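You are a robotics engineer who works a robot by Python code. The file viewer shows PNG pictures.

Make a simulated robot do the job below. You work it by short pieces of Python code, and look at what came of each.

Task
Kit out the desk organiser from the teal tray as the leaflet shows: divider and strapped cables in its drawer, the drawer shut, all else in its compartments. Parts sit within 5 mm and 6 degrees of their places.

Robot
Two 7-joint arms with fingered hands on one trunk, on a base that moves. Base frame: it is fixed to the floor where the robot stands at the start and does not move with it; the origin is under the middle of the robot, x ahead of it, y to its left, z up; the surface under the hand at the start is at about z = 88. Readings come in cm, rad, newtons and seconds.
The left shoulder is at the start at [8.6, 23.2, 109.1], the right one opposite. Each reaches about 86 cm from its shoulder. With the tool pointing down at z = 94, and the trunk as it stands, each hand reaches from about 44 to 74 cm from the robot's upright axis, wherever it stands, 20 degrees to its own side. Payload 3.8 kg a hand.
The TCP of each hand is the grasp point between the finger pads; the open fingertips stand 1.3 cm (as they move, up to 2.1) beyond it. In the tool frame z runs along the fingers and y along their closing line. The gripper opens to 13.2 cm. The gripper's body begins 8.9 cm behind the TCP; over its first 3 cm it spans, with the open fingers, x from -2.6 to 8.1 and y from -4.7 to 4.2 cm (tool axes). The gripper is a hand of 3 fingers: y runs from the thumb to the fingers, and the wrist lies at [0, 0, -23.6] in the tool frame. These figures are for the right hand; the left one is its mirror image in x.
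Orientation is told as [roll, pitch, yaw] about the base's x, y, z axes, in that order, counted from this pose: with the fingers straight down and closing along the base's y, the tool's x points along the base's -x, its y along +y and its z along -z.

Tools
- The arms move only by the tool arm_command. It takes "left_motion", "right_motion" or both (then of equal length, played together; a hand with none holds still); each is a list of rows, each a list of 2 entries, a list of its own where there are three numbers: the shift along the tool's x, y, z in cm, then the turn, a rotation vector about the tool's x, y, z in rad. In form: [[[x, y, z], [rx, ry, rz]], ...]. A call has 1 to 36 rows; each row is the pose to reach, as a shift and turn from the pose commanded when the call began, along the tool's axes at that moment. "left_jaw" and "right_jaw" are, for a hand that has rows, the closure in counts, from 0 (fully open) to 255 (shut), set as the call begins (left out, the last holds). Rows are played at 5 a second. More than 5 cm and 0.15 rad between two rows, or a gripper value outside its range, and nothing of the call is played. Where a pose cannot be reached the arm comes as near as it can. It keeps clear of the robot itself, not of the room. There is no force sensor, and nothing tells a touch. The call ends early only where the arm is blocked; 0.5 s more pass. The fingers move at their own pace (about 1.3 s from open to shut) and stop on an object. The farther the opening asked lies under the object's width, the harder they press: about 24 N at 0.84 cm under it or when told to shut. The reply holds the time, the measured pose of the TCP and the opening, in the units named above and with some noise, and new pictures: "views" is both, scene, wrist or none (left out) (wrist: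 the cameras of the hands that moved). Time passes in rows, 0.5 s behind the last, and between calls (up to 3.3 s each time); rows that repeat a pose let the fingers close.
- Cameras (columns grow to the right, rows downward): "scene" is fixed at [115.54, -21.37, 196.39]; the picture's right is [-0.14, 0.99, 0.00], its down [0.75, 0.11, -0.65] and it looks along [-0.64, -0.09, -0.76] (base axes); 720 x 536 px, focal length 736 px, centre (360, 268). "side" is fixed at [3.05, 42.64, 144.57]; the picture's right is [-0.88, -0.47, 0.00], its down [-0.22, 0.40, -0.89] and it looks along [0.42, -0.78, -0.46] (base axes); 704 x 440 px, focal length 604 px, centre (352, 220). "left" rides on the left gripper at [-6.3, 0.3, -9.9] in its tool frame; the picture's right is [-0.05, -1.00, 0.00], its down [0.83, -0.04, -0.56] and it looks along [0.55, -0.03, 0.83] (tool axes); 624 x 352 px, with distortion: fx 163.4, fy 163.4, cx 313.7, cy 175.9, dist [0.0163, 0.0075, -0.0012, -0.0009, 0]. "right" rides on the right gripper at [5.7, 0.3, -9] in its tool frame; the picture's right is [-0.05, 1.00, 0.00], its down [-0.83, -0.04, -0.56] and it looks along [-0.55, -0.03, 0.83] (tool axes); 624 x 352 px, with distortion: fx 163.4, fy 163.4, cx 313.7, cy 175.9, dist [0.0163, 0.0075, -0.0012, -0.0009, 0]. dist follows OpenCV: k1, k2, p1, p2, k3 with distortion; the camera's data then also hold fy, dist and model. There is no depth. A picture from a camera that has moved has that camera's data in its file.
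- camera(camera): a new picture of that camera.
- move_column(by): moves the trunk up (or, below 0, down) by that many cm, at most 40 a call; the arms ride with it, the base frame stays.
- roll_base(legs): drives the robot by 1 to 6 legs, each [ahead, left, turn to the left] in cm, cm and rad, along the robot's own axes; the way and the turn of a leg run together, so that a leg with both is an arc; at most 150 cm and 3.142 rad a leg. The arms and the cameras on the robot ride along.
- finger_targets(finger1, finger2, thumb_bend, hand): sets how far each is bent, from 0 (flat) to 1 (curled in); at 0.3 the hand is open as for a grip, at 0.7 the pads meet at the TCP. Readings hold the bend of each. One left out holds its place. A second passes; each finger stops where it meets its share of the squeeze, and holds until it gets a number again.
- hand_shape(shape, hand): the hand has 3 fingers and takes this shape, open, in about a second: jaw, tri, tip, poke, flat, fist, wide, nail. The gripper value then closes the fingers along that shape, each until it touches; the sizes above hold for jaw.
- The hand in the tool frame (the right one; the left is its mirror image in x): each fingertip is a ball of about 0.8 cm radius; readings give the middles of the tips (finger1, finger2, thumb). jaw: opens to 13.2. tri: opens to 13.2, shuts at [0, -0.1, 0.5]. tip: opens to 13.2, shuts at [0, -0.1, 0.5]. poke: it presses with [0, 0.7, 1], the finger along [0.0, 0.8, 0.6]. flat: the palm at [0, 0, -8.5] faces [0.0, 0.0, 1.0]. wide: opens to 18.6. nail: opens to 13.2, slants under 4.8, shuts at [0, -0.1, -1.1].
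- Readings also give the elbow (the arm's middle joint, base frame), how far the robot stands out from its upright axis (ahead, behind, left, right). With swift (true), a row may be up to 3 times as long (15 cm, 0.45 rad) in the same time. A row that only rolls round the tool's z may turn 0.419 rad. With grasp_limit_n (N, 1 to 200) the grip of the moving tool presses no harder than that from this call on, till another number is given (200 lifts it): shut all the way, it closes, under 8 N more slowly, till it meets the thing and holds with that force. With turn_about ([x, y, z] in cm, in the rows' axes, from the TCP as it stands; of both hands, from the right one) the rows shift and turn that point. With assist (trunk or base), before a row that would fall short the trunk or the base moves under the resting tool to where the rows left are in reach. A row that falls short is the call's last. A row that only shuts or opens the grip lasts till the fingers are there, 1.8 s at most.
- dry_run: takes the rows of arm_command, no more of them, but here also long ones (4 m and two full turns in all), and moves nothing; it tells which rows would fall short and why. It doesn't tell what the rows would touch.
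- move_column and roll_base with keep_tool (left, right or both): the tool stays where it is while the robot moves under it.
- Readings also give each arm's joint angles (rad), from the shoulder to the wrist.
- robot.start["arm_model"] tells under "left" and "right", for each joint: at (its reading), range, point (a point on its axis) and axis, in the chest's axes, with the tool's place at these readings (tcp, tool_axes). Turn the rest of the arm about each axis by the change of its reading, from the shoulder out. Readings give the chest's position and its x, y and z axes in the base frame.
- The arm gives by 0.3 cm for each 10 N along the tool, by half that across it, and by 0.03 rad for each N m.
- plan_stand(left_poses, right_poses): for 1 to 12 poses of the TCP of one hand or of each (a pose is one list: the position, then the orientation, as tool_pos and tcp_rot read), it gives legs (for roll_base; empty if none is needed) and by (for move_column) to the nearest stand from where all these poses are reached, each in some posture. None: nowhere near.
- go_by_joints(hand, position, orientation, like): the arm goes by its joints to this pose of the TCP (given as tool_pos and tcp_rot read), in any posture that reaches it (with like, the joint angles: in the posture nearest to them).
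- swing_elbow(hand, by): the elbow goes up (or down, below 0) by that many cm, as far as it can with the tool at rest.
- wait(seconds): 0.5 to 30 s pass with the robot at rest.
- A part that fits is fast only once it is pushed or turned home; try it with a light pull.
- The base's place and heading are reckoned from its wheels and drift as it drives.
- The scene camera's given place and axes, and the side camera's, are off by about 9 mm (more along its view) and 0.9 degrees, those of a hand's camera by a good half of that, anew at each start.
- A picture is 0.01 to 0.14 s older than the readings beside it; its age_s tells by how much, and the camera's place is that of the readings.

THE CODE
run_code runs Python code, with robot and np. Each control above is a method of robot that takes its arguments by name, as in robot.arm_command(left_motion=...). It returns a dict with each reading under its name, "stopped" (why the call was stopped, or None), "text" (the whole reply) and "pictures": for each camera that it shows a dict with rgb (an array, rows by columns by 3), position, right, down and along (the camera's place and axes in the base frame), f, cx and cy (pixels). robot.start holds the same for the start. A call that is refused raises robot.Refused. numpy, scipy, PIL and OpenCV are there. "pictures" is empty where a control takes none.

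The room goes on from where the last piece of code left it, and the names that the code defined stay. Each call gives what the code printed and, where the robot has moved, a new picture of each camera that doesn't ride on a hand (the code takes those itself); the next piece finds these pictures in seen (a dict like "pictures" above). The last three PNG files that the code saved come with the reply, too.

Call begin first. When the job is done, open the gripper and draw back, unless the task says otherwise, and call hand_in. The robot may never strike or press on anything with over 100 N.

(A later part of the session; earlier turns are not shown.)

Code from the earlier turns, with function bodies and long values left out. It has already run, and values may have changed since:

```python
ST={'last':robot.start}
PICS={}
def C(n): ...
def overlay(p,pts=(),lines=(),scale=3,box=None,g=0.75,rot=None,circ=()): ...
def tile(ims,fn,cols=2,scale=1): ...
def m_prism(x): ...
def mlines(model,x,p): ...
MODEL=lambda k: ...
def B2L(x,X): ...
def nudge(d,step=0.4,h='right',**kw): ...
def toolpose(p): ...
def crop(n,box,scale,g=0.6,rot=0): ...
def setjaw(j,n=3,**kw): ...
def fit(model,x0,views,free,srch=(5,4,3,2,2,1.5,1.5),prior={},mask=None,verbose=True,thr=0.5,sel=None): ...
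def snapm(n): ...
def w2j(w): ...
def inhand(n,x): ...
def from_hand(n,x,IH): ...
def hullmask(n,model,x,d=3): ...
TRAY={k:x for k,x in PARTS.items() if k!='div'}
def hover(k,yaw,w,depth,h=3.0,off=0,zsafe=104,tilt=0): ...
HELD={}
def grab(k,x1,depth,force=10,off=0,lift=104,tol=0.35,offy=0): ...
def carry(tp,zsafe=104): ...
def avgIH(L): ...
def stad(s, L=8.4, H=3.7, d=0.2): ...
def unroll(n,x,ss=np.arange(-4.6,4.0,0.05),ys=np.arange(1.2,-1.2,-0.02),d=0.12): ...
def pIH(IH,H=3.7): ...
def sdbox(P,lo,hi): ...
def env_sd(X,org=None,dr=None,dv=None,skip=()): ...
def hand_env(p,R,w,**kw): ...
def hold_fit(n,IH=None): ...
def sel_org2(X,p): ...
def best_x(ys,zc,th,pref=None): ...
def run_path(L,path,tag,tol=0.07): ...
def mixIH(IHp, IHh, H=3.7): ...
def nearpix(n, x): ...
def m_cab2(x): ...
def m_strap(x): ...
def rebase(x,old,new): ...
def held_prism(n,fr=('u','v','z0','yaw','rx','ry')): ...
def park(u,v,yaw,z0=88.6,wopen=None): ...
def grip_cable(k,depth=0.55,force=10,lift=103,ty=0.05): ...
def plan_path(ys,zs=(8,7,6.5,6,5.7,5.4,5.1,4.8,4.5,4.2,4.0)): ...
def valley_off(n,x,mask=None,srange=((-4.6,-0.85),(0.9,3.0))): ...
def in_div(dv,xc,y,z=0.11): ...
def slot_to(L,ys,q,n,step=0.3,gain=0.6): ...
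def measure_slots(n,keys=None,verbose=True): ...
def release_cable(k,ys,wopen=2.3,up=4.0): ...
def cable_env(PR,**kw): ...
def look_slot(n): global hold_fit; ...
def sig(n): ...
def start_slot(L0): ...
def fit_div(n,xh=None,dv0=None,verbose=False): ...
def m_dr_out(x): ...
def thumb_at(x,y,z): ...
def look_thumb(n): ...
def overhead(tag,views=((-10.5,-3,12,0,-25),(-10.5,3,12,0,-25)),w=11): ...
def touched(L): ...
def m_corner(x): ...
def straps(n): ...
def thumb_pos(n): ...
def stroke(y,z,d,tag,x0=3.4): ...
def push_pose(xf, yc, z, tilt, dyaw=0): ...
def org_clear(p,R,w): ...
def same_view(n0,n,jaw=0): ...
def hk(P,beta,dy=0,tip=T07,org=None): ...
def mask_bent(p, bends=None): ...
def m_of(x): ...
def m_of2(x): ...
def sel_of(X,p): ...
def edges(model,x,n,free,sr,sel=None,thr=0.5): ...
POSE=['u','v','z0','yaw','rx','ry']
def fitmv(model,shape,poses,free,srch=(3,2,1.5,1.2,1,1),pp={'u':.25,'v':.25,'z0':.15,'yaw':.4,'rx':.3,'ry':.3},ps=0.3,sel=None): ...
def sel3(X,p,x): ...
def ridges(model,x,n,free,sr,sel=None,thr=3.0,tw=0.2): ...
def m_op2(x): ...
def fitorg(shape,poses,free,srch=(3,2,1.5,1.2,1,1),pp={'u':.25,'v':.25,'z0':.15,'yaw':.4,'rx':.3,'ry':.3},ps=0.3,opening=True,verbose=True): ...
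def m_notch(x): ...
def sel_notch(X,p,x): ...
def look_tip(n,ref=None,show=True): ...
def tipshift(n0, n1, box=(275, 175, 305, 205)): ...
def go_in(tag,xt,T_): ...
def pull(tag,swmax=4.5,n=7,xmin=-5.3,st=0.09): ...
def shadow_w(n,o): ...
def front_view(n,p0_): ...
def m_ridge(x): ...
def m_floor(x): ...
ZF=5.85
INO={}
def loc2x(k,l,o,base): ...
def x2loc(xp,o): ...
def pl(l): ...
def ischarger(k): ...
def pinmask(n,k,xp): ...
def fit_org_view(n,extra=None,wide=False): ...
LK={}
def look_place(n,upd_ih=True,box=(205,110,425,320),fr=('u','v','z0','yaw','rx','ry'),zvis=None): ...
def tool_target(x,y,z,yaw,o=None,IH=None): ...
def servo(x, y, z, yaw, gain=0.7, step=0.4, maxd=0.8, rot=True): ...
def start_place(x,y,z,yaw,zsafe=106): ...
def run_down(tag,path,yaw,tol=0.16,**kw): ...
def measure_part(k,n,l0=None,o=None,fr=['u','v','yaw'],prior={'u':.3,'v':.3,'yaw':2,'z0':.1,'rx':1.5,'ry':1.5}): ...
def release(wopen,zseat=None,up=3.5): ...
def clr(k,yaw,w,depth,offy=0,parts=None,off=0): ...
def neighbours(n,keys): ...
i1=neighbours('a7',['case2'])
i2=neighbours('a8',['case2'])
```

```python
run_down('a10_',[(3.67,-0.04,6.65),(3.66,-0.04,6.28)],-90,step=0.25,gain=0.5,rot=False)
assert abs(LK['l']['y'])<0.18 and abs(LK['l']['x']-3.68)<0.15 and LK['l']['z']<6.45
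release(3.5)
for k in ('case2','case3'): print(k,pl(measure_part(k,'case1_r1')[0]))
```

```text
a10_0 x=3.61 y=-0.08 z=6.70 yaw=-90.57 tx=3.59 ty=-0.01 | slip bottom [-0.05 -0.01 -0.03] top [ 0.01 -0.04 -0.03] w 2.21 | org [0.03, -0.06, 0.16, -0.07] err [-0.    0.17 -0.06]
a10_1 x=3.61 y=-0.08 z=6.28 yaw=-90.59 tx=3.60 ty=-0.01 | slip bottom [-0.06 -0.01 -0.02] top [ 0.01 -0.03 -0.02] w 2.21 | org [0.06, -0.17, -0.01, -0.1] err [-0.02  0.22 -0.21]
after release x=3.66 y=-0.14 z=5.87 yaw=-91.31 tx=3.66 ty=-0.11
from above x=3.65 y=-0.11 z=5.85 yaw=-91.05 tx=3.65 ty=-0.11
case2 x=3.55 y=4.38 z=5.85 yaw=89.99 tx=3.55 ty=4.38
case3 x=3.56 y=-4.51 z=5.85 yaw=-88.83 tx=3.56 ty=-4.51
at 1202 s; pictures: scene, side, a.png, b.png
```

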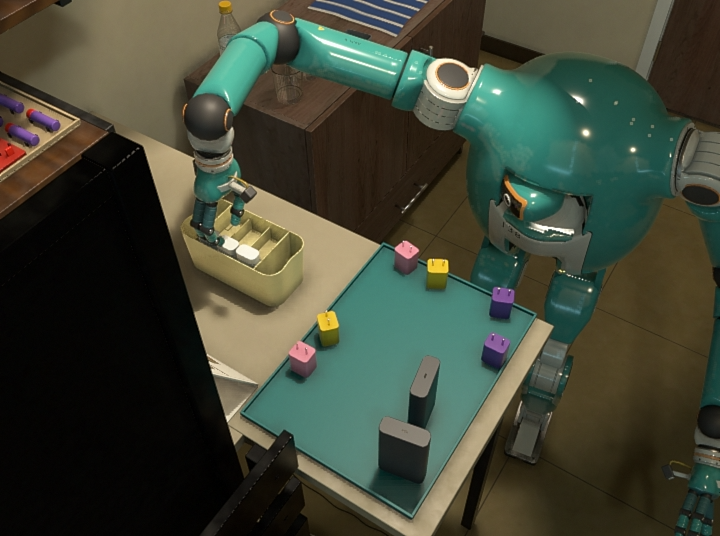

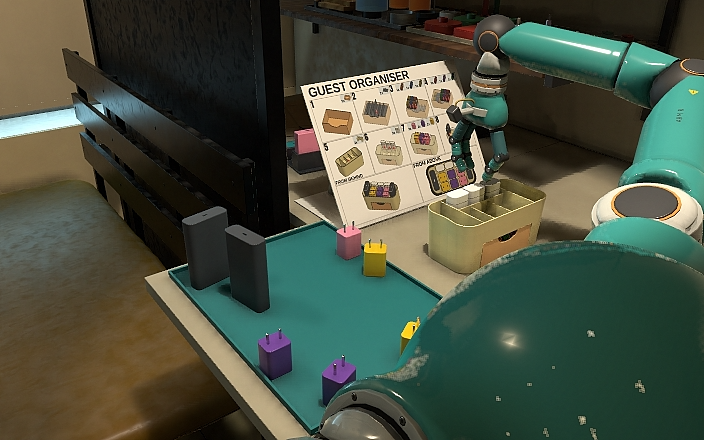

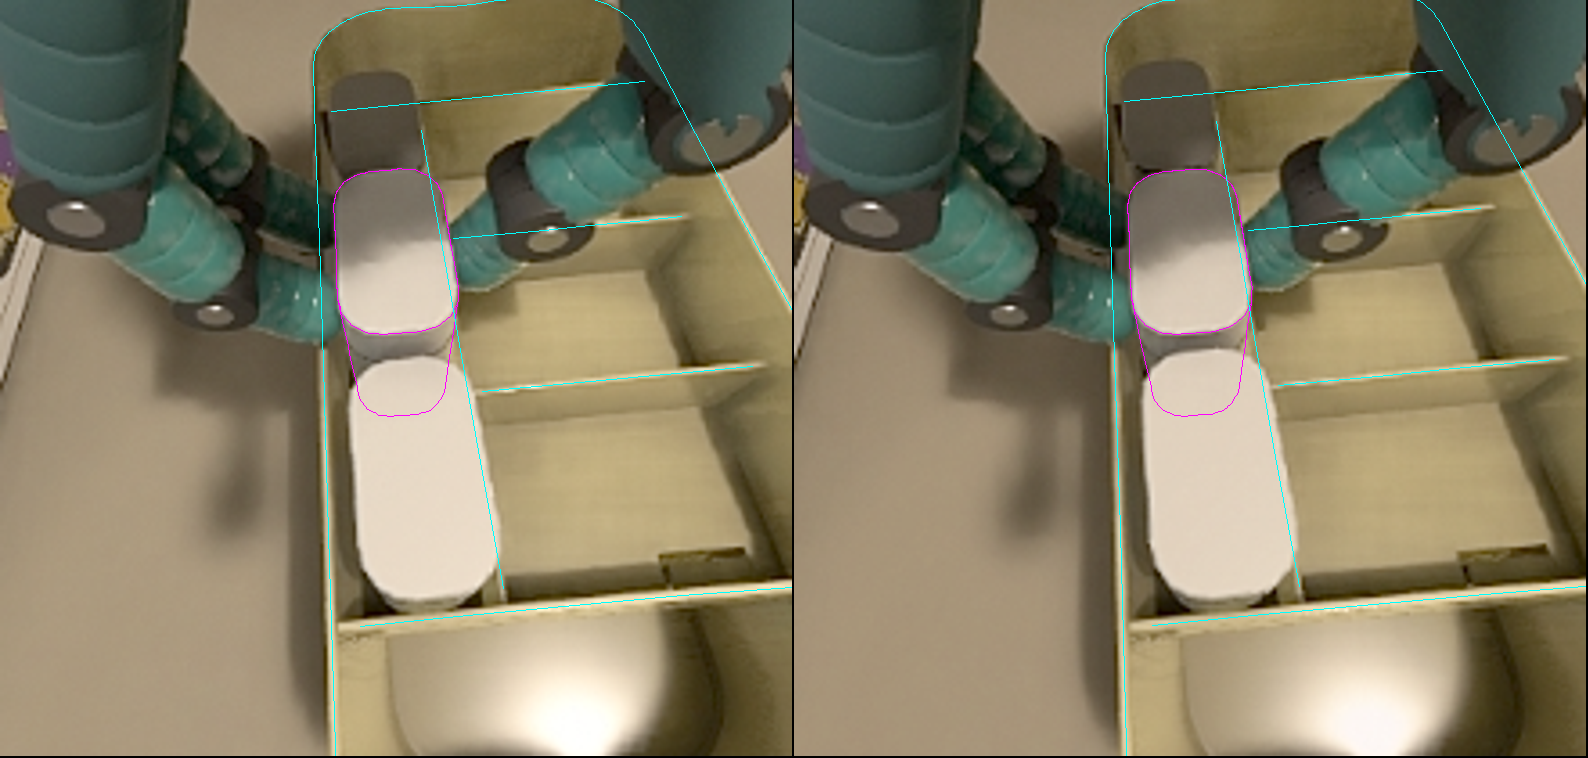

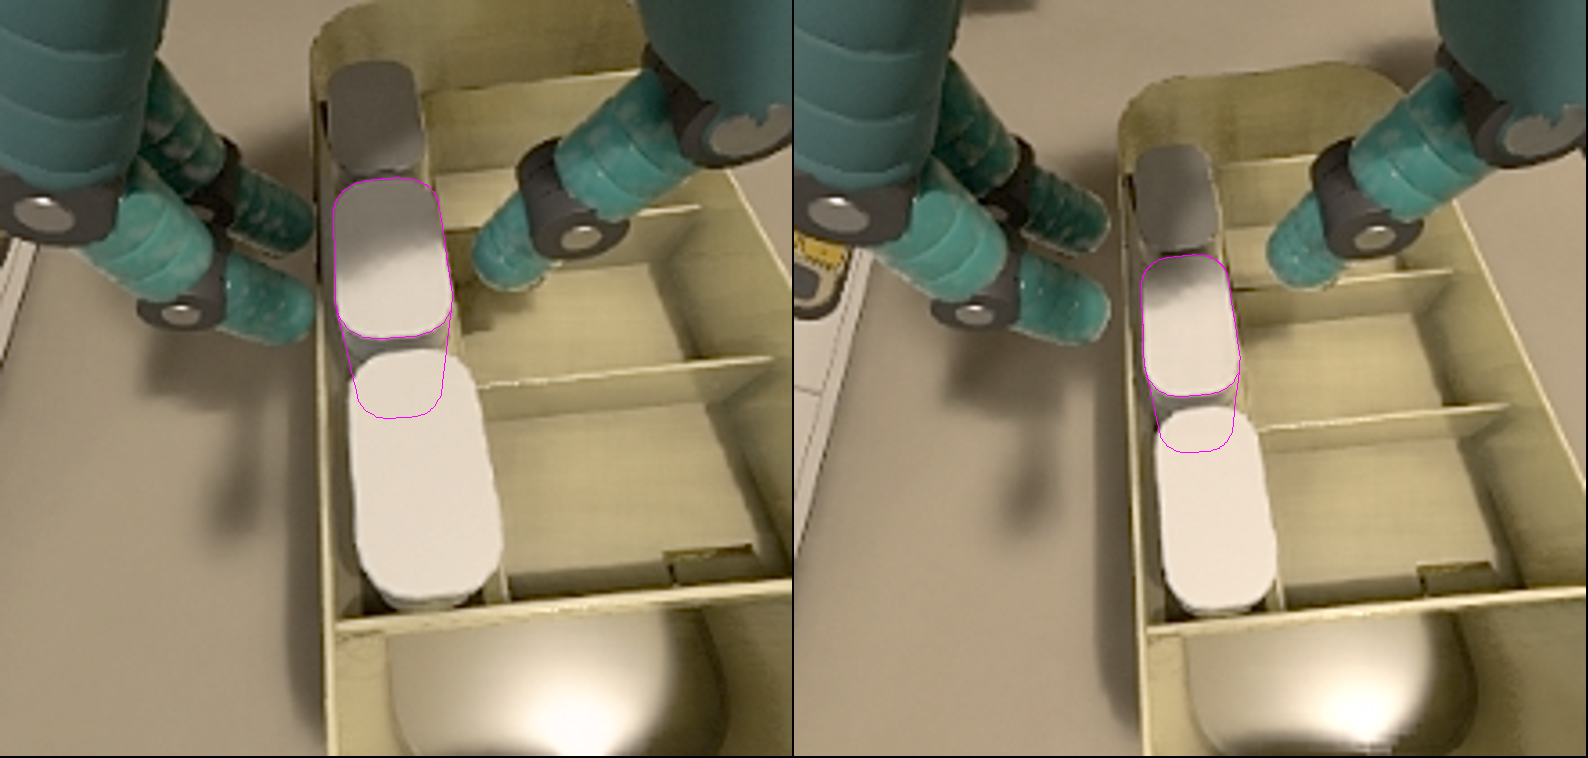

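```python
INO['case3'].update(x=3.65,y=-4.48)
def check(k,n,fr=['u','v','yaw']):
    x_=TRAY[k]; p=snapm(n); hm=p['mask']; p['mask']=hm|pinmask(n,k,x_)
    x1=fit(MODEL(k),x_,[n],fr,srch=(4,3,2,1.5,1.2),prior={'yaw':1.5,'z0':0.1})
    print(k,'moved by',[round(float(x1[a]-x_[a]),2) for a in('u','v','yaw')],'tcp in part',B2L(x1,toolpose(n)[0]),'q',ST['last']['right_joint angles'])
    return x1,overlay(C(n),lines=mlines(MODEL(k),x1,C(n)),scale=3.5,box=(200,100,430,320))
def refit_held(n):
    k=HELD['k']; p=snapm(n); x0=from_hand(n,HELD['x'],HELD['IH']); p['mask']=p['mask']|pinmask(n,k,x0)
    xh=fit(m_prism,x0,[n],POSE,srch=(3,2,1.5,1.2),verbose=False,prior={'z0':0.08,'rx':2,'ry':2,'yaw':1.5}); IH=inhand(n,xh); print(pIH(IH,xh['H']))
    return IH,overlay(C(n),lines=mlines(m_prism,xh,C(n)),scale=3.5,box=(200,100,430,320))
def pick_charger(k,depth=0.5,w=5.3,lift=107.5):
    x1,im=hover(k,TRAY[k]['yaw']-90,w,depth,h=3.2,zsafe=105)
    ims=grab(k,x1,depth,force=9,lift=lift)
    IH,im=refit_held(k+'_l2'); print(pIH(HELD['IHg'],4.85),ST['last']['right_fingertips']); HELD['IH']=IH
    tile([ims[0],im],'a.png')
pick_charger('yellow2')
```

```text
clearance {'pink2': 1.65, 'bank1': 14.11, 'yellow1': 15.82}
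{'u': 53.92, 'v': -18.83, 'yaw': 46.3} n 201 med 0.19 sd [0.01 0.02 0.8 ]
yellow2 moved by [0.04, -0.09, 0.04] tcp in part [-0.1   0.25  8.02] q [1.845, 1.318, -1.288, 1.782, 1.763, -1.581, 0.143]
{'u': 53.77, 'v': -18.68, 'yaw': 46.79} n 184 med 0.22 sd [0.01 0.01 0.73]
yellow2 moved by [-0.16, 0.15, 0.49] tcp in part [0.12 0.08 4.82] q [1.787, 1.3, -1.304, 1.785, 1.717, -1.525, 0.145]
width 3.38
{'u': 54.2, 'v': -18.67, 'z0': 102.55, 'yaw': 46.07, 'rx': -0.26, 'ry': -0.06} n 132 med 0.12 sd [0.03 0.04 0.06 0.93 0.34 0.59]
in hand [-0.16  0.15  4.93] moved [-0.07  0.25  0.1 ] [-0.   -0.33  0.73] w 3.27
bottom [-0.17  0.14  4.96] top [-0.14  0.13  0.11] rot [-0.1 -0.4 89.6]
bottom [-0.08 -0.11  4.82] top [-0.08 -0.12 -0.03] rot [ 0.1 -0.2 90.4] [[1.18, 2.51, 0.47], [-1.21, 2.54, 0.48], [0.03, -2.66, 0.39]]
at 1215 s; pictures: scene, side, a.png
```

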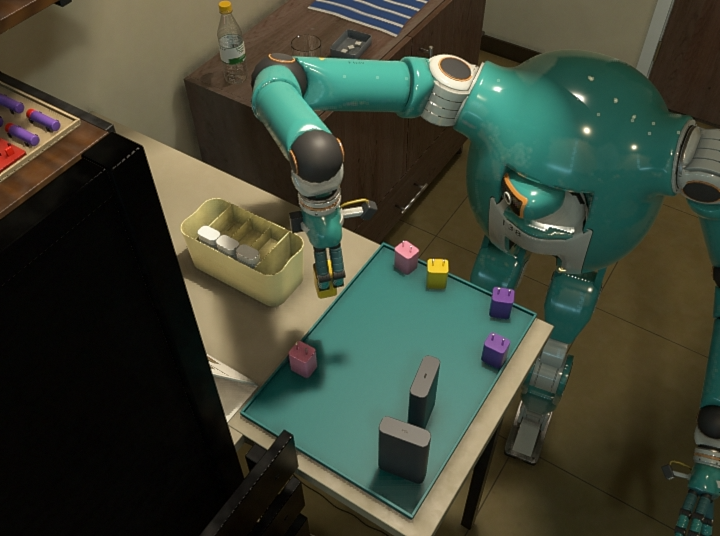

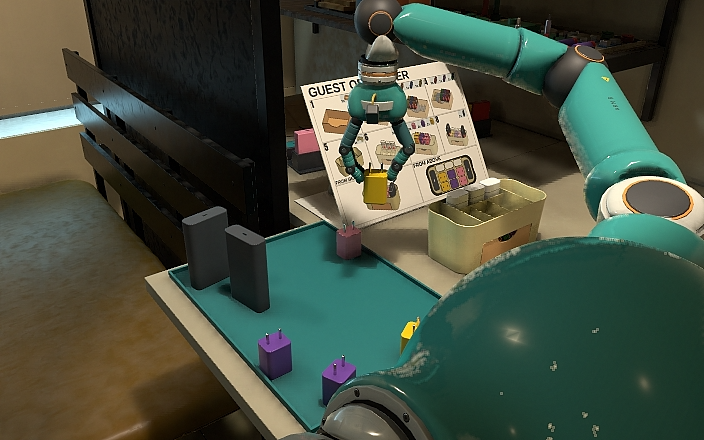

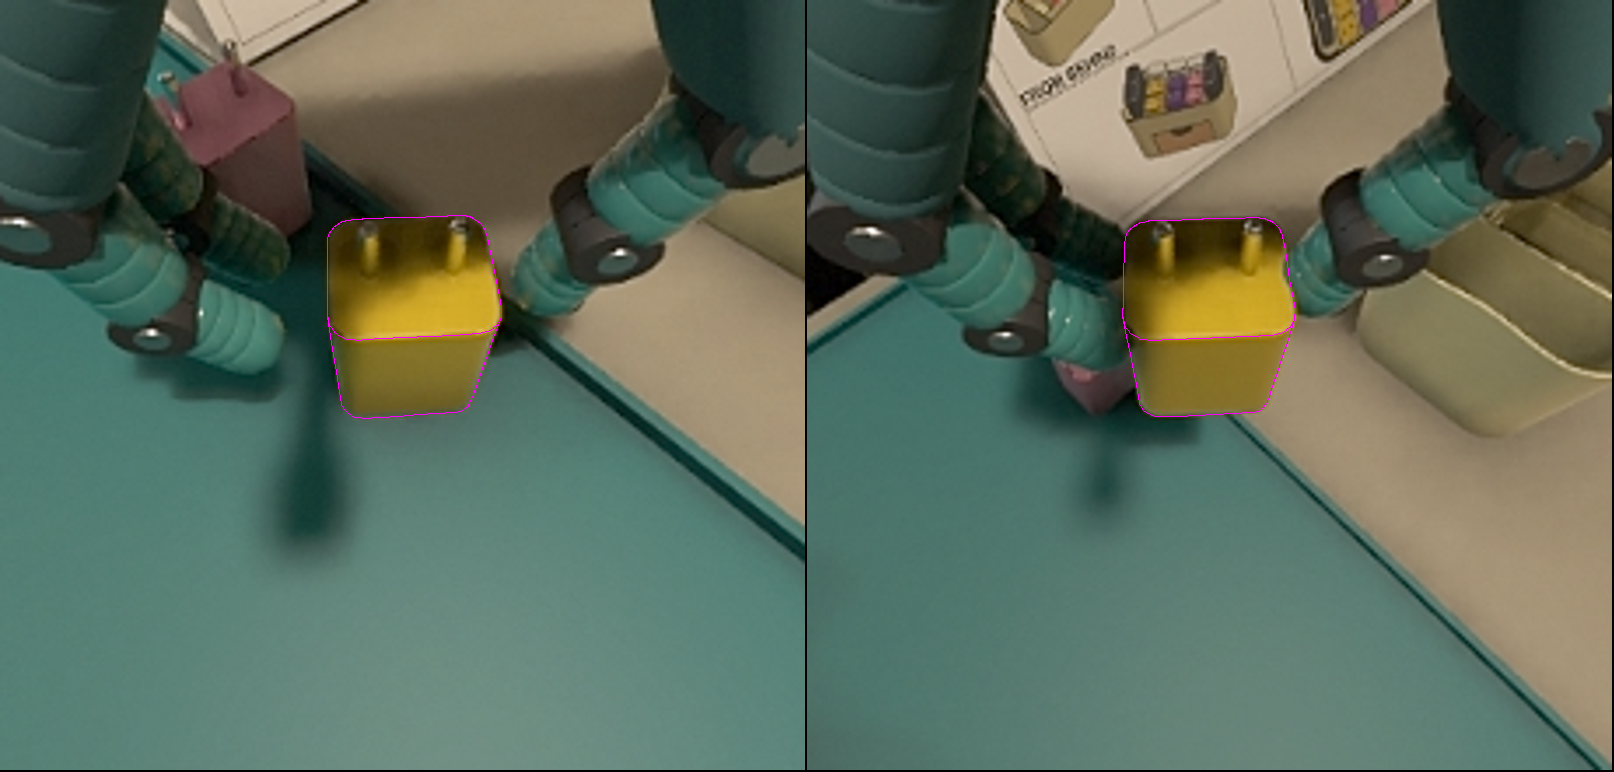

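```python
HELD['IH']=(HELD['IH'][0]+[0.02,0,-0.05],HELD['IH'][1])
start_place(-0.1,4.35,12.2,90,zsafe=107.5)
im=look_place('ya')
run_down('ya_',[(-0.05,4.33,10.5),(0.0,4.38,9.3),(0.05,4.48,8.2),(0.18,4.48,7.2)],90,gain=0.75)
```

```text
ya x=-0.15 y=4.35 z=12.02 yaw=90.28 tx=-0.14 ty=4.40 | slip bottom [-0.   -0.07  0.04] top [-0.02 -0.02  0.04] w 3.27 | org [0.02, -0.03, 0.07, -0.05] err [-0.09  0.05 -0.24]
ya_0 x=-0.09 y=4.23 z=10.55 yaw=90.14 tx=-0.08 ty=4.29 | slip bottom [ 0.02 -0.05 -0.02] top [ 0.    0.   -0.02] w 3.27 | org [0.06, -0.03, 0.1, -0.08] err [-0.05  0.05  0.  ]
ya_1 x=-0.07 y=4.44 z=9.28 yaw=89.74 tx=-0.04 ty=4.44 | slip bottom [ 0.01 -0.04  0.03] top [-0.02 -0.04  0.03] w 3.27 | org [0.04, 0.14, 0.06, -0.02] err [-0.06  0.2   0.01]
ya_2 x=0.01 y=4.47 z=8.14 yaw=89.77 tx=0.04 ty=4.47 | slip bottom [ 0.01 -0.03  0.04] top [-0.02 -0.03  0.04] w 3.27 | org [0.05, -0.01, 0.13, -0.05] err [ 0.01  0.16 -0.08]
ya_3 x=0.01 y=4.44 z=7.23 yaw=90.13 tx=0.16 ty=4.50 | slip bottom [ 0.16 -0.04  0.01] top [0.01 0.   0.01] w 3.27 | org [-0.04, 0.04, 0.07, -0.03] err [-0.07  0.16 -0.06]
CHECK
at 1224 s; pictures: scene, side, a.png
```

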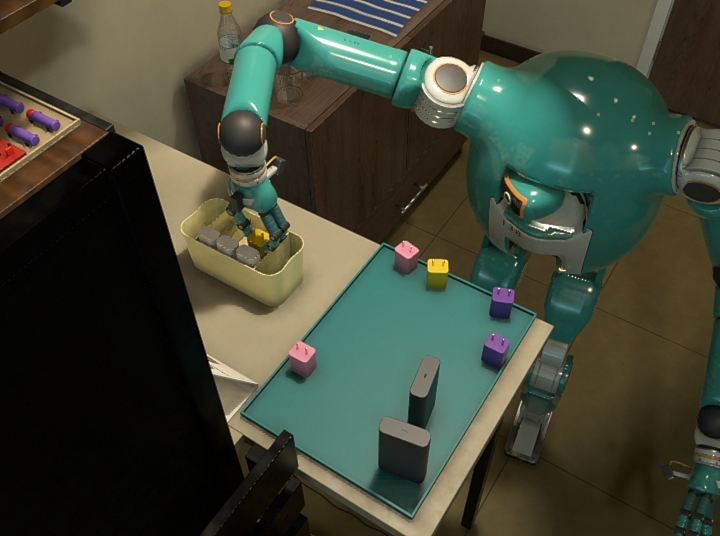

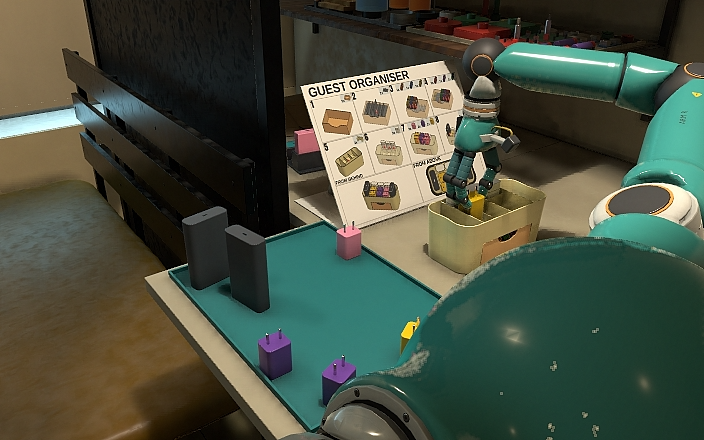

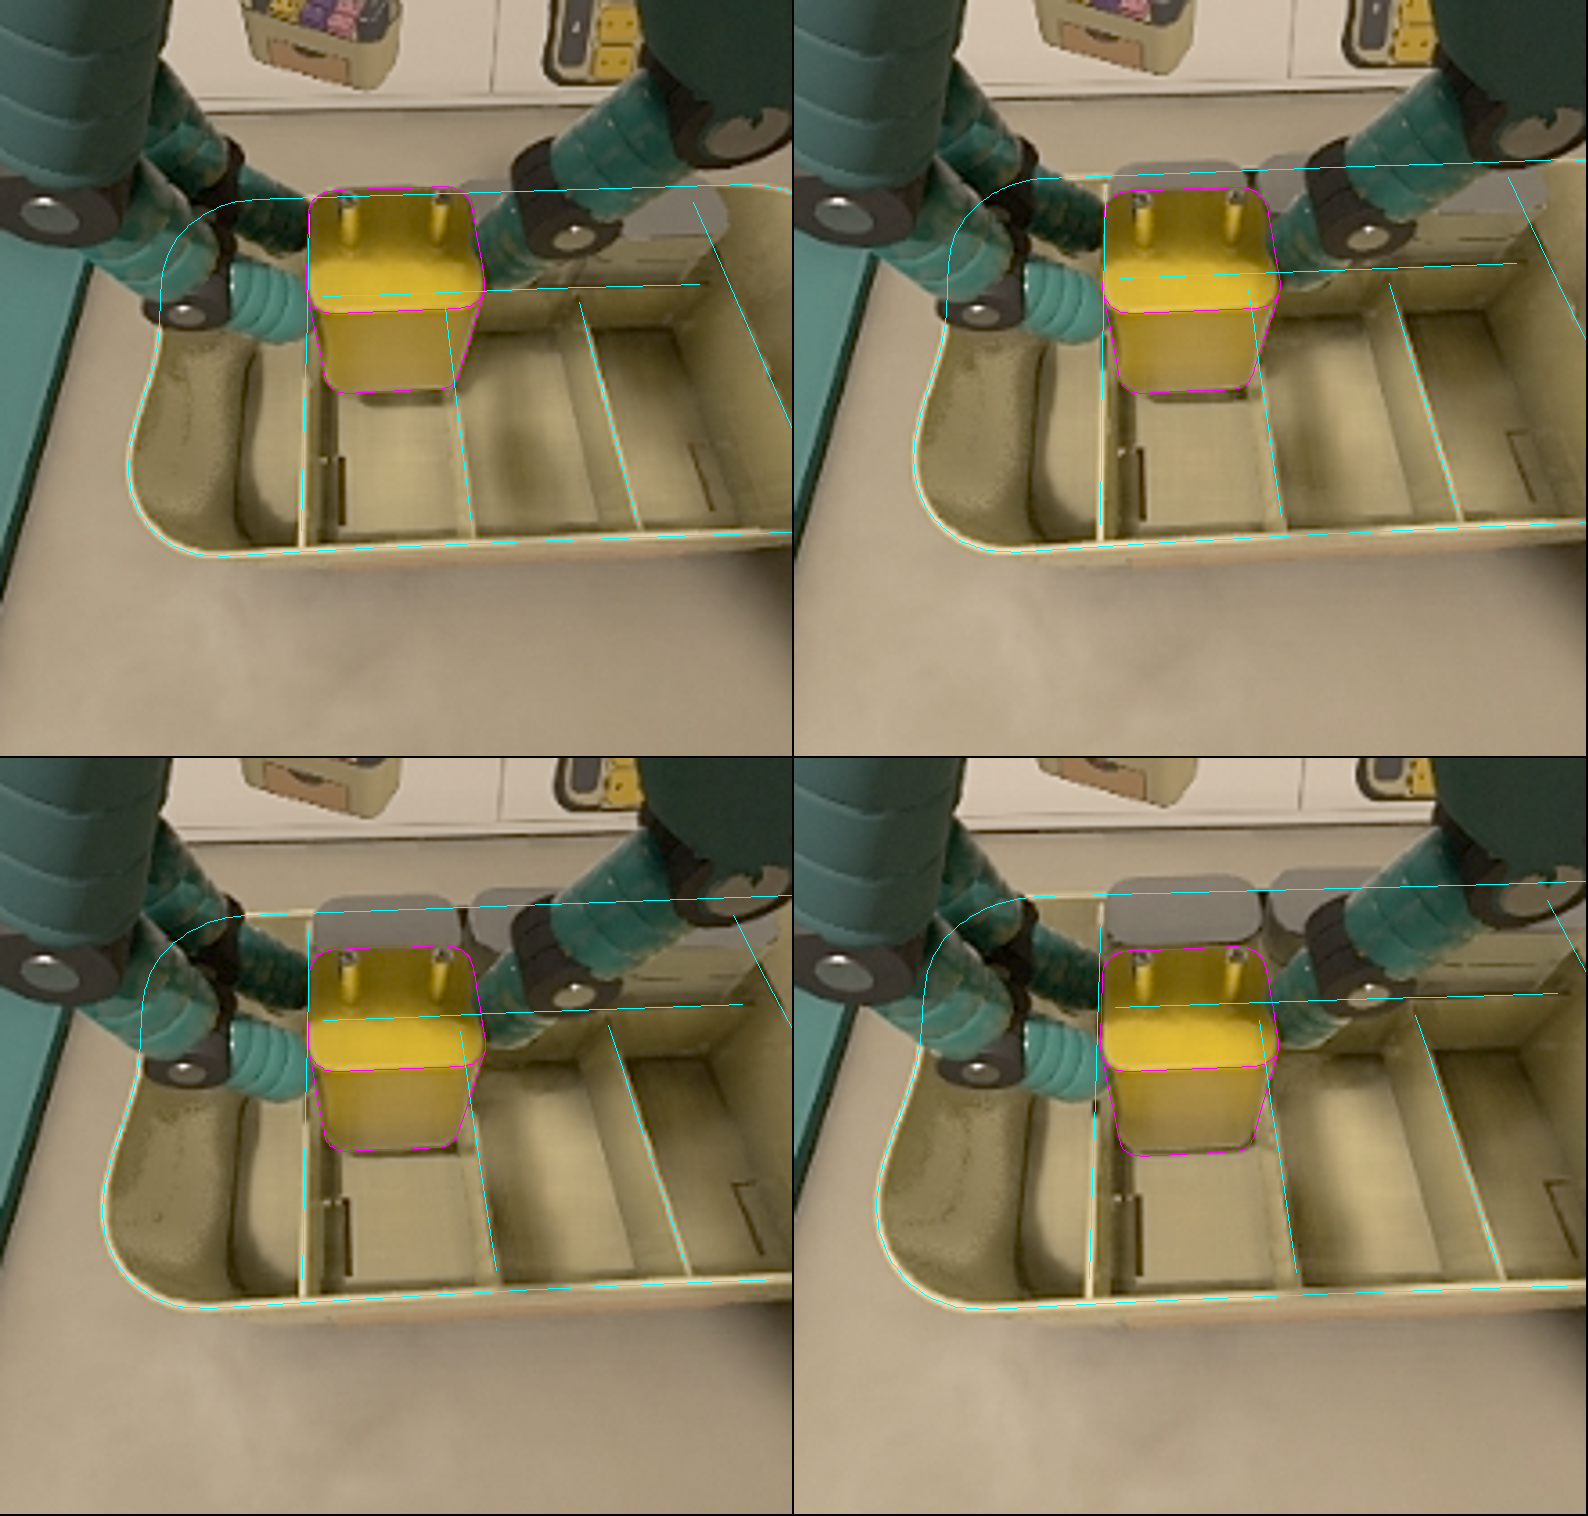

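```python
tile([crop(n,(275,150,355,235),8,g=0.8) for n in ['ya_1','ya_2','ya_3']],'a.png',cols=2)
print(pl(LK['l0']))
```

```text
x=0.17 y=4.49 z=7.24 yaw=90.24 tx=0.17 ty=4.49
at 1224 s; pictures: a.png
```

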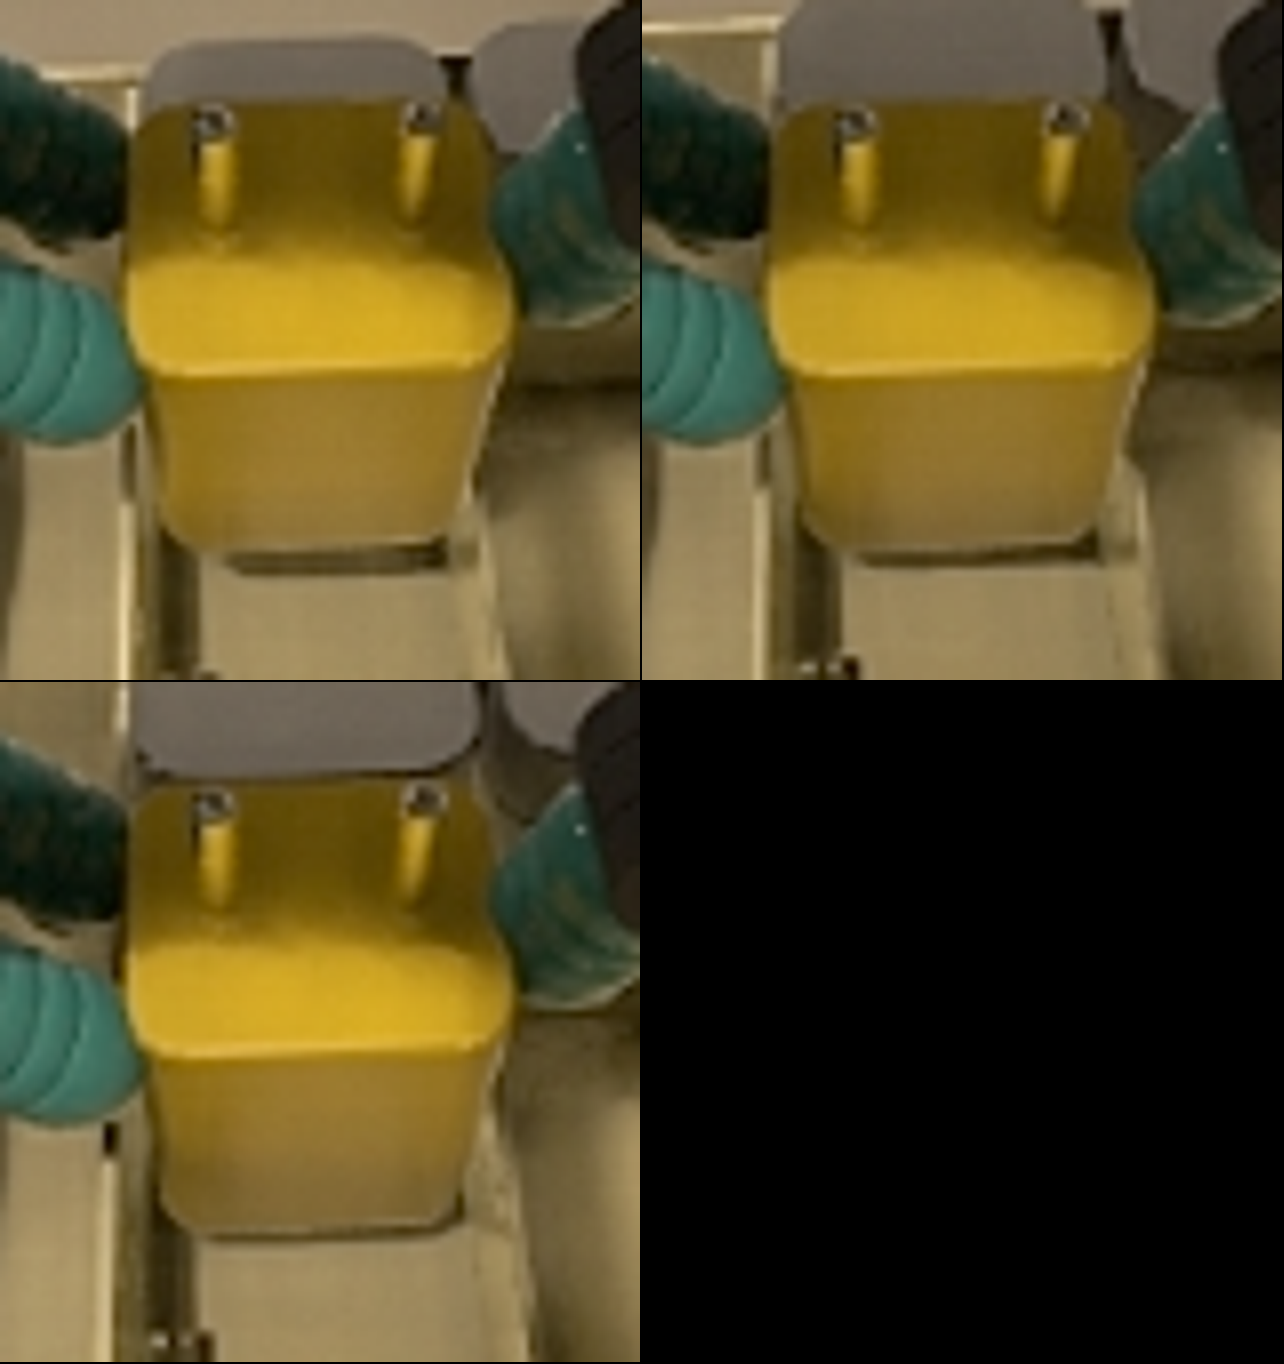

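```python
def run_down(tag,path,yaw,tol=0.13,**kw):
    ims=[]; ok=True
    for i,(x_,y_,z_) in enumerate(path):
        servo(x_,y_,z_,yaw,**kw); ims.append(look_place(f'{tag}{i}')); print('     by grip:',pl(LK['l0']))
        if np.abs(LK['slipt']).max()>tol or abs(LK['slip'][1])>0.2 or max(abs(LK['l0']['x']-x_),abs(LK['l0']['y']-y_))>0.22: print('CHECK'); ok=False; break
    tile(ims[-4:],'a.png',cols=2); return ok
def release(wopen,zseat=None,up=3.8):
    k=HELD['k']; l=LK['l0']
    setjaw(w2j(wopen),6)
    INO[k]=dict(x=l['x'],y=l['y'],z=zseat or ZF,yaw=l['yaw']); TRAY.pop(k,None); HELD['k']=None
    n=k+'_r0'; snapm(n); l1,xh,o=measure_part(k,n,fr=['u','v','yaw','z0']); print('after release',pl(l1),'w',ST['last']['right_gripper_width'])
    i1=overlay(C(n),lines=mlines(m_prism,xh,C(n)),scale=3.6,box=(205,110,425,320),g=0.65)
    nudge([0,0,1.2],0.4); nudge([0,0,up-1.2],1.0)
    n=k+'_r1'; snapm(n); l2,xh,o=measure_part(k,n); print('from above',pl(l2))
    INO[k].update(x=l2['x'],y=l2['y'],yaw=l2['yaw'])
    tile([i1,overlay(C(n),lines=mlines(m_prism,xh,C(n)),scale=3.6,box=(205,110,425,320),g=0.65)],'b.png')
ok=run_down('yb_',[(0.22,4.48,6.7),(0.22,4.48,6.3)],90,step=0.25,gain=0.5,rot=False)
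assert ok and LK['l0']['z']<6.5
release(4.6)
```

```text
yb_0 x=0.10 y=4.36 z=6.72 yaw=90.17 tx=0.21 ty=4.42 | slip bottom [ 0.13 -0.03 -0.03] top [ 0.02  0.02 -0.03] w 3.27 | org [0.0, 0.05, 0.07, -0.02] err [-0.13  0.02 -0.12]
     by grip: x=0.23 y=4.40 z=6.69 yaw=90.26 tx=0.23 ty=4.40
yb_1 x=0.22 y=4.49 z=6.37 yaw=90.25 tx=0.20 ty=4.49 | slip bottom [-0.03 -0.01 -0.01] top [-0.01 -0.01 -0.01] w 3.27 | org [0.01, 0.05, 0.06, -0.19] err [-0.12  0.18  0.06]
     by grip: x=0.19 y=4.49 z=6.36 yaw=90.27 tx=0.19 ty=4.50
after release x=0.18 y=4.50 z=5.86 yaw=90.93 tx=0.18 ty=4.50 w 4.58
from above x=0.17 y=4.49 z=5.85 yaw=91.01 tx=0.17 ty=4.49
at 1232 s; pictures: scene, side, a.png, b.png
```

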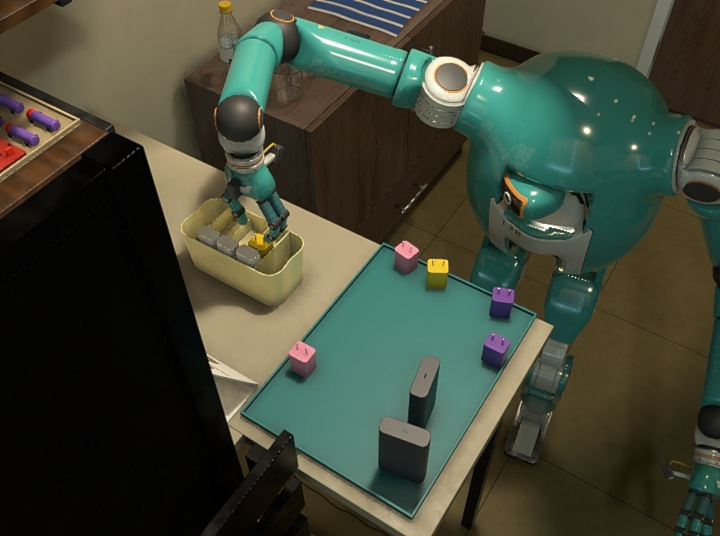

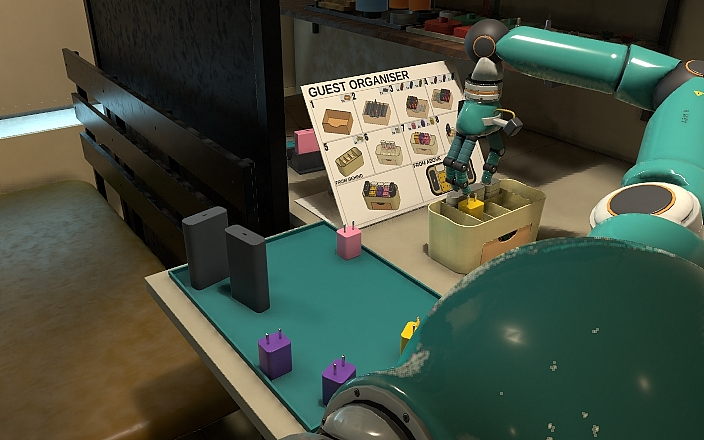

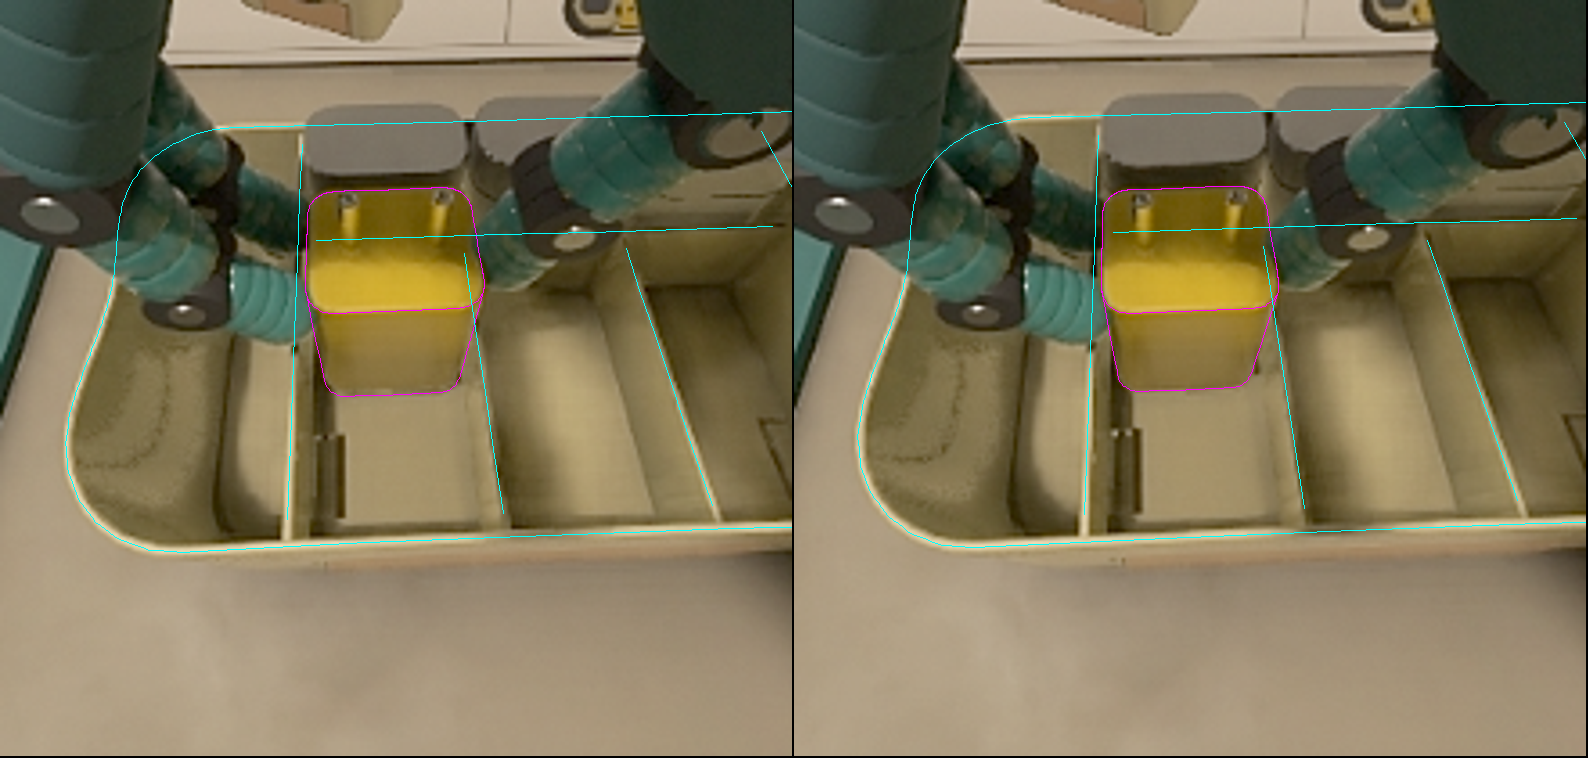

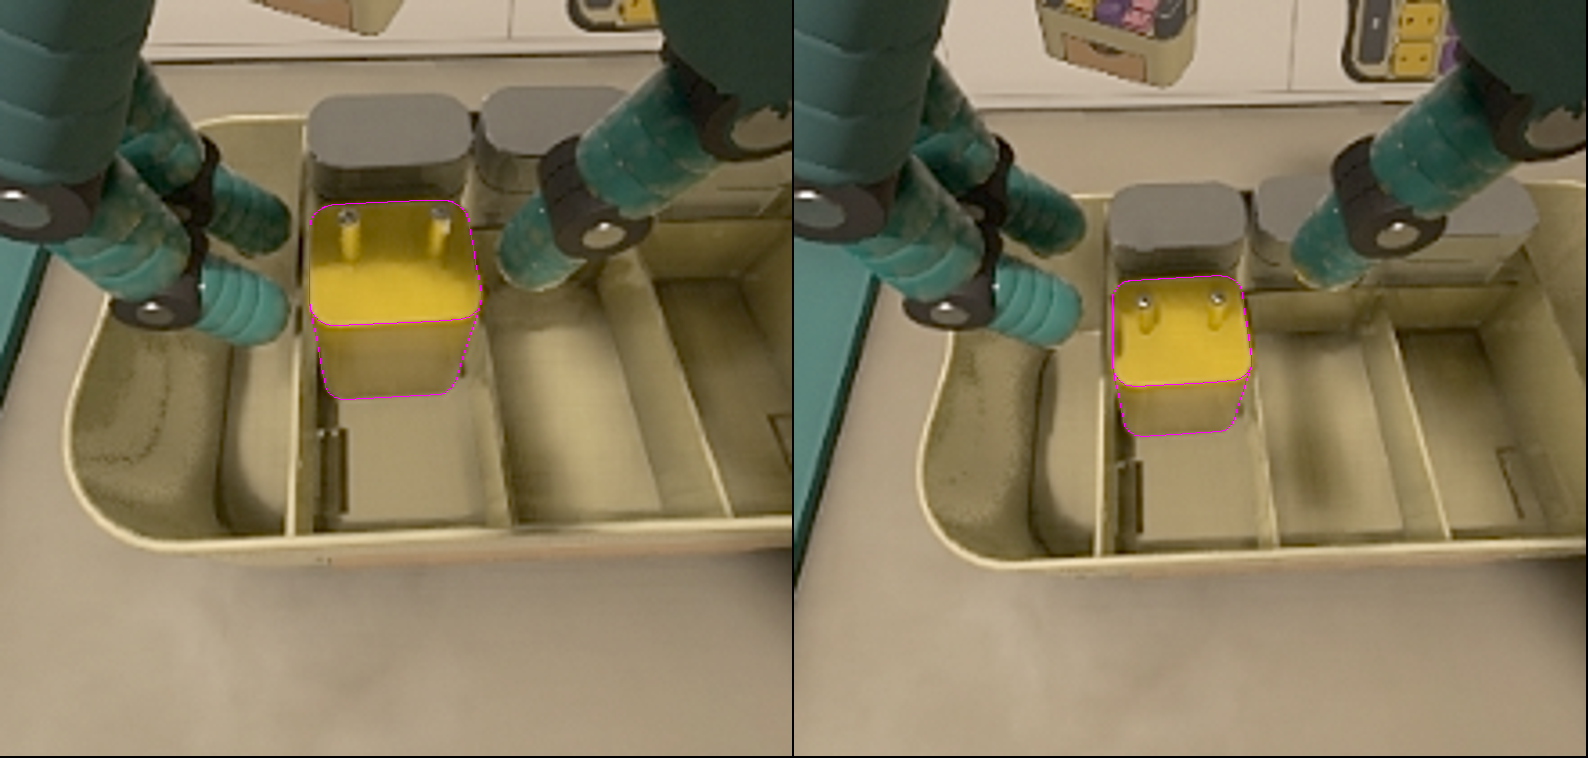

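```python
pick_charger('yellow1',w=5.2)
```

```text
clearance {'pink1': 1.19, 'purple1': 5.56, 'purple2': 13.19}
{'u': 32.85, 'v': -8.04, 'yaw': 117.77} n 198 med 0.2 sd [0.02 0.01 0.83]
yellow1 moved by [-0.12, 0.09, 0.53] tcp in part [0.03 0.08 8.1 ] q [1.859, 1.171, -1.124, 2.475, 1.838, -1.567, -0.246]
{'u': 32.89, 'v': -8.12, 'yaw': 117.49} n 188 med 0.25 sd [0.01 0.01 0.79]
yellow1 moved by [0.03, -0.08, -0.28] tcp in part [-0.04 -0.04  4.65] q [1.78, 1.152, -1.178, 2.499, 1.707, -1.536, -0.239]
{'u': 32.96, 'v': -8.13, 'yaw': 117.14} n 190 med 0.25 sd [0.01 0.01 0.79]
yellow1 moved by [0.11, -0.09, -0.63] tcp in part [0.06 0.07 4.86] q [1.785, 1.15, -1.173, 2.501, 1.714, -1.538, -0.234]
width 3.48
{'u': 32.82, 'v': -7.86, 'z0': 102.6, 'yaw': 117.87, 'rx': 1.58, 'ry': 0.26} n 135 med 0.18 sd [0.04 0.03 0.06 0.99 0.36 0.65]
in hand [-0.04  0.14  4.91] moved [0.   0.2  0.05] [ 0.25  1.25 -0.7 ] w 3.42
bottom [-0.04  0.13  4.92] top [-0.18  0.16  0.07] rot [ 1.   1.5 90. ]
bottom [-0.04 -0.07  4.86] top [-0.07 -0.06  0.01] rot [ 0.2  0.3 89.3] [[1.17, 2.52, 0.51], [-1.15, 2.61, 0.57], [0.02, -2.48, 0.47]]
at 1248 s; pictures: scene, side, a.png
```

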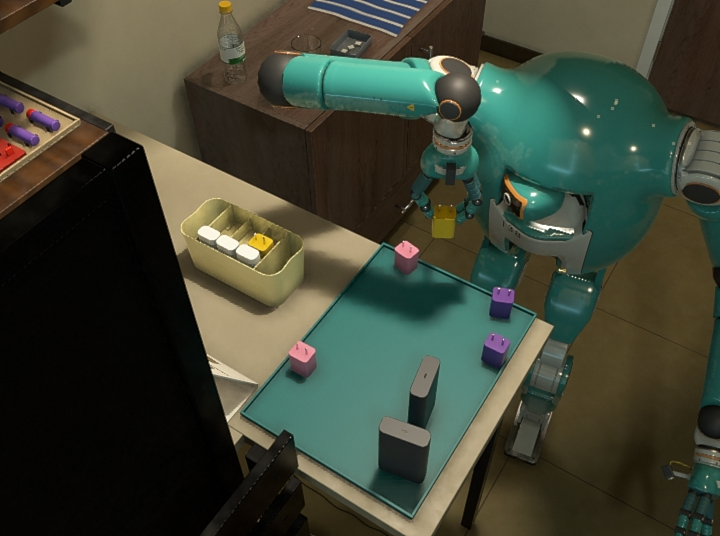

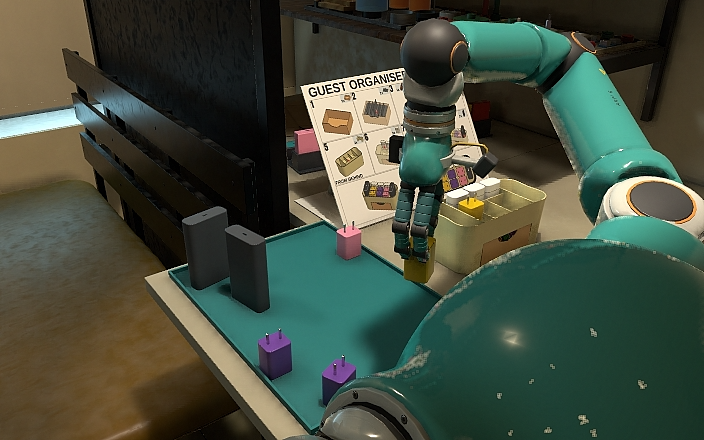

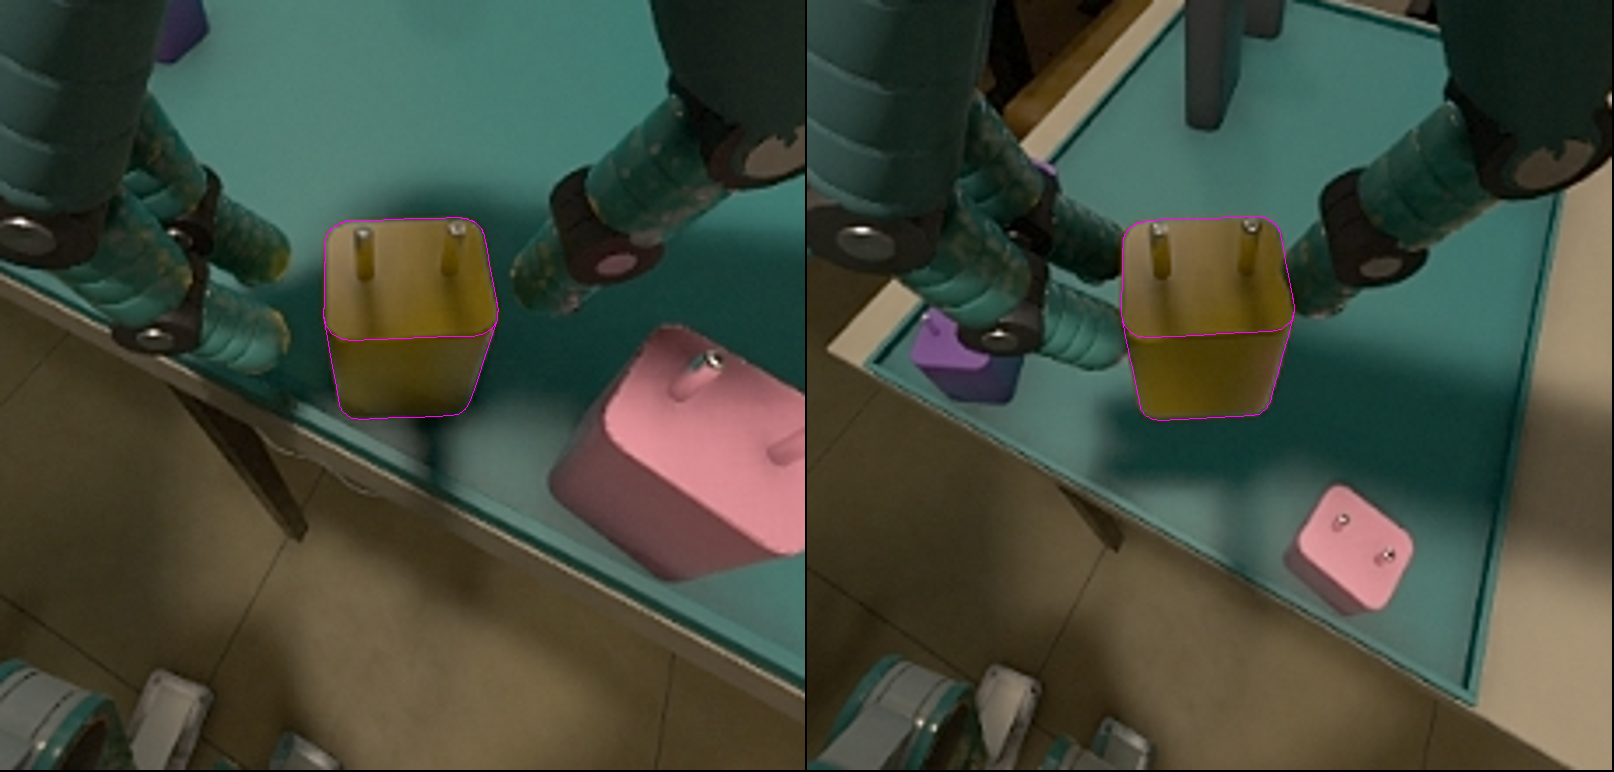

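```python
start_place(-3.5,4.35,12.8,90,zsafe=107.5)
im=look_place('yc'); HELD['IH']=avgIH([HELD['IH'],LK['IH']])
ok=run_down('yc_',[(-3.45,4.35,11.3),(-3.38,4.35,10.35),(-3.35,4.42,9.3),(-3.33,4.48,8.2),(-3.3,4.48,7.2)],90,gain=0.7)
```

```text
yc x=-3.70 y=4.54 z=12.73 yaw=89.86 tx=-3.76 ty=4.56 | slip bottom [-0.04  0.01  0.01] top [0.05 0.02 0.01] w 3.42 | org [-0.03, -0.01, 0.03, 0.02] err [-0.1   0.19  0.14]
yc_0 x=-3.36 y=4.34 z=11.29 yaw=89.74 tx=-3.39 ty=4.34 | slip bottom [-0.02 -0.    0.01] top [0.02 0.02 0.01] w 3.42 | org [-0.0, -0.06, 0.11, 0.05] err [-0.    0.01  0.12]
     by grip: x=-3.38 y=4.34 z=11.30 yaw=90.02 tx=-3.38 ty=4.32
yc_1 x=-3.32 y=4.32 z=10.28 yaw=89.65 tx=-3.35 ty=4.31 | slip bottom [-0.02 -0.    0.02] top [0.01 0.   0.02] w 3.42 | org [0.03, -0.04, -0.02, 0.12] err [-0.08  0.11  0.02]
     by grip: x=-3.35 y=4.32 z=10.30 yaw=89.88 tx=-3.34 ty=4.31
yc_2 x=-3.48 y=4.42 z=9.40 yaw=89.83 tx=-3.41 ty=4.43 | slip bottom [ 0.15  0.03 -0.02] top [ 0.06  0.01 -0.02] w 3.42 | org [-0.09, -0.03, 0.03, 0.01] err [-0.04  0.09  0.1 ]
     by grip: x=-3.33 y=4.39 z=9.38 yaw=89.99 tx=-3.35 ty=4.42
yc_3 x=-3.29 y=4.48 z=8.13 yaw=90.01 tx=-3.38 ty=4.44 | slip bottom [-0.07  0.04 -0.01] top [ 0.02  0.02 -0.01] w 3.42 | org [-0.07, 0.0, 0.06, -0.06] err [-0.09  0.06 -0.11]
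     by grip: x=-3.36 y=4.44 z=8.12 yaw=90.03 tx=-3.36 ty=4.43
yc_4 x=-3.17 y=4.57 z=7.23 yaw=89.97 tx=-3.25 ty=4.54 | slip bottom [-0.07  0.05 -0.  ] top [ 0.01  0.03 -0.  ] w 3.42 | org [-0.09, 0.04, 0.0, 0.04] err [0.   0.11 0.02]
     by grip: x=-3.24 y=4.52 z=7.23 yaw=90.01 tx=-3.24 ty=4.51
at 1260 s; pictures: scene, side, a.png
```

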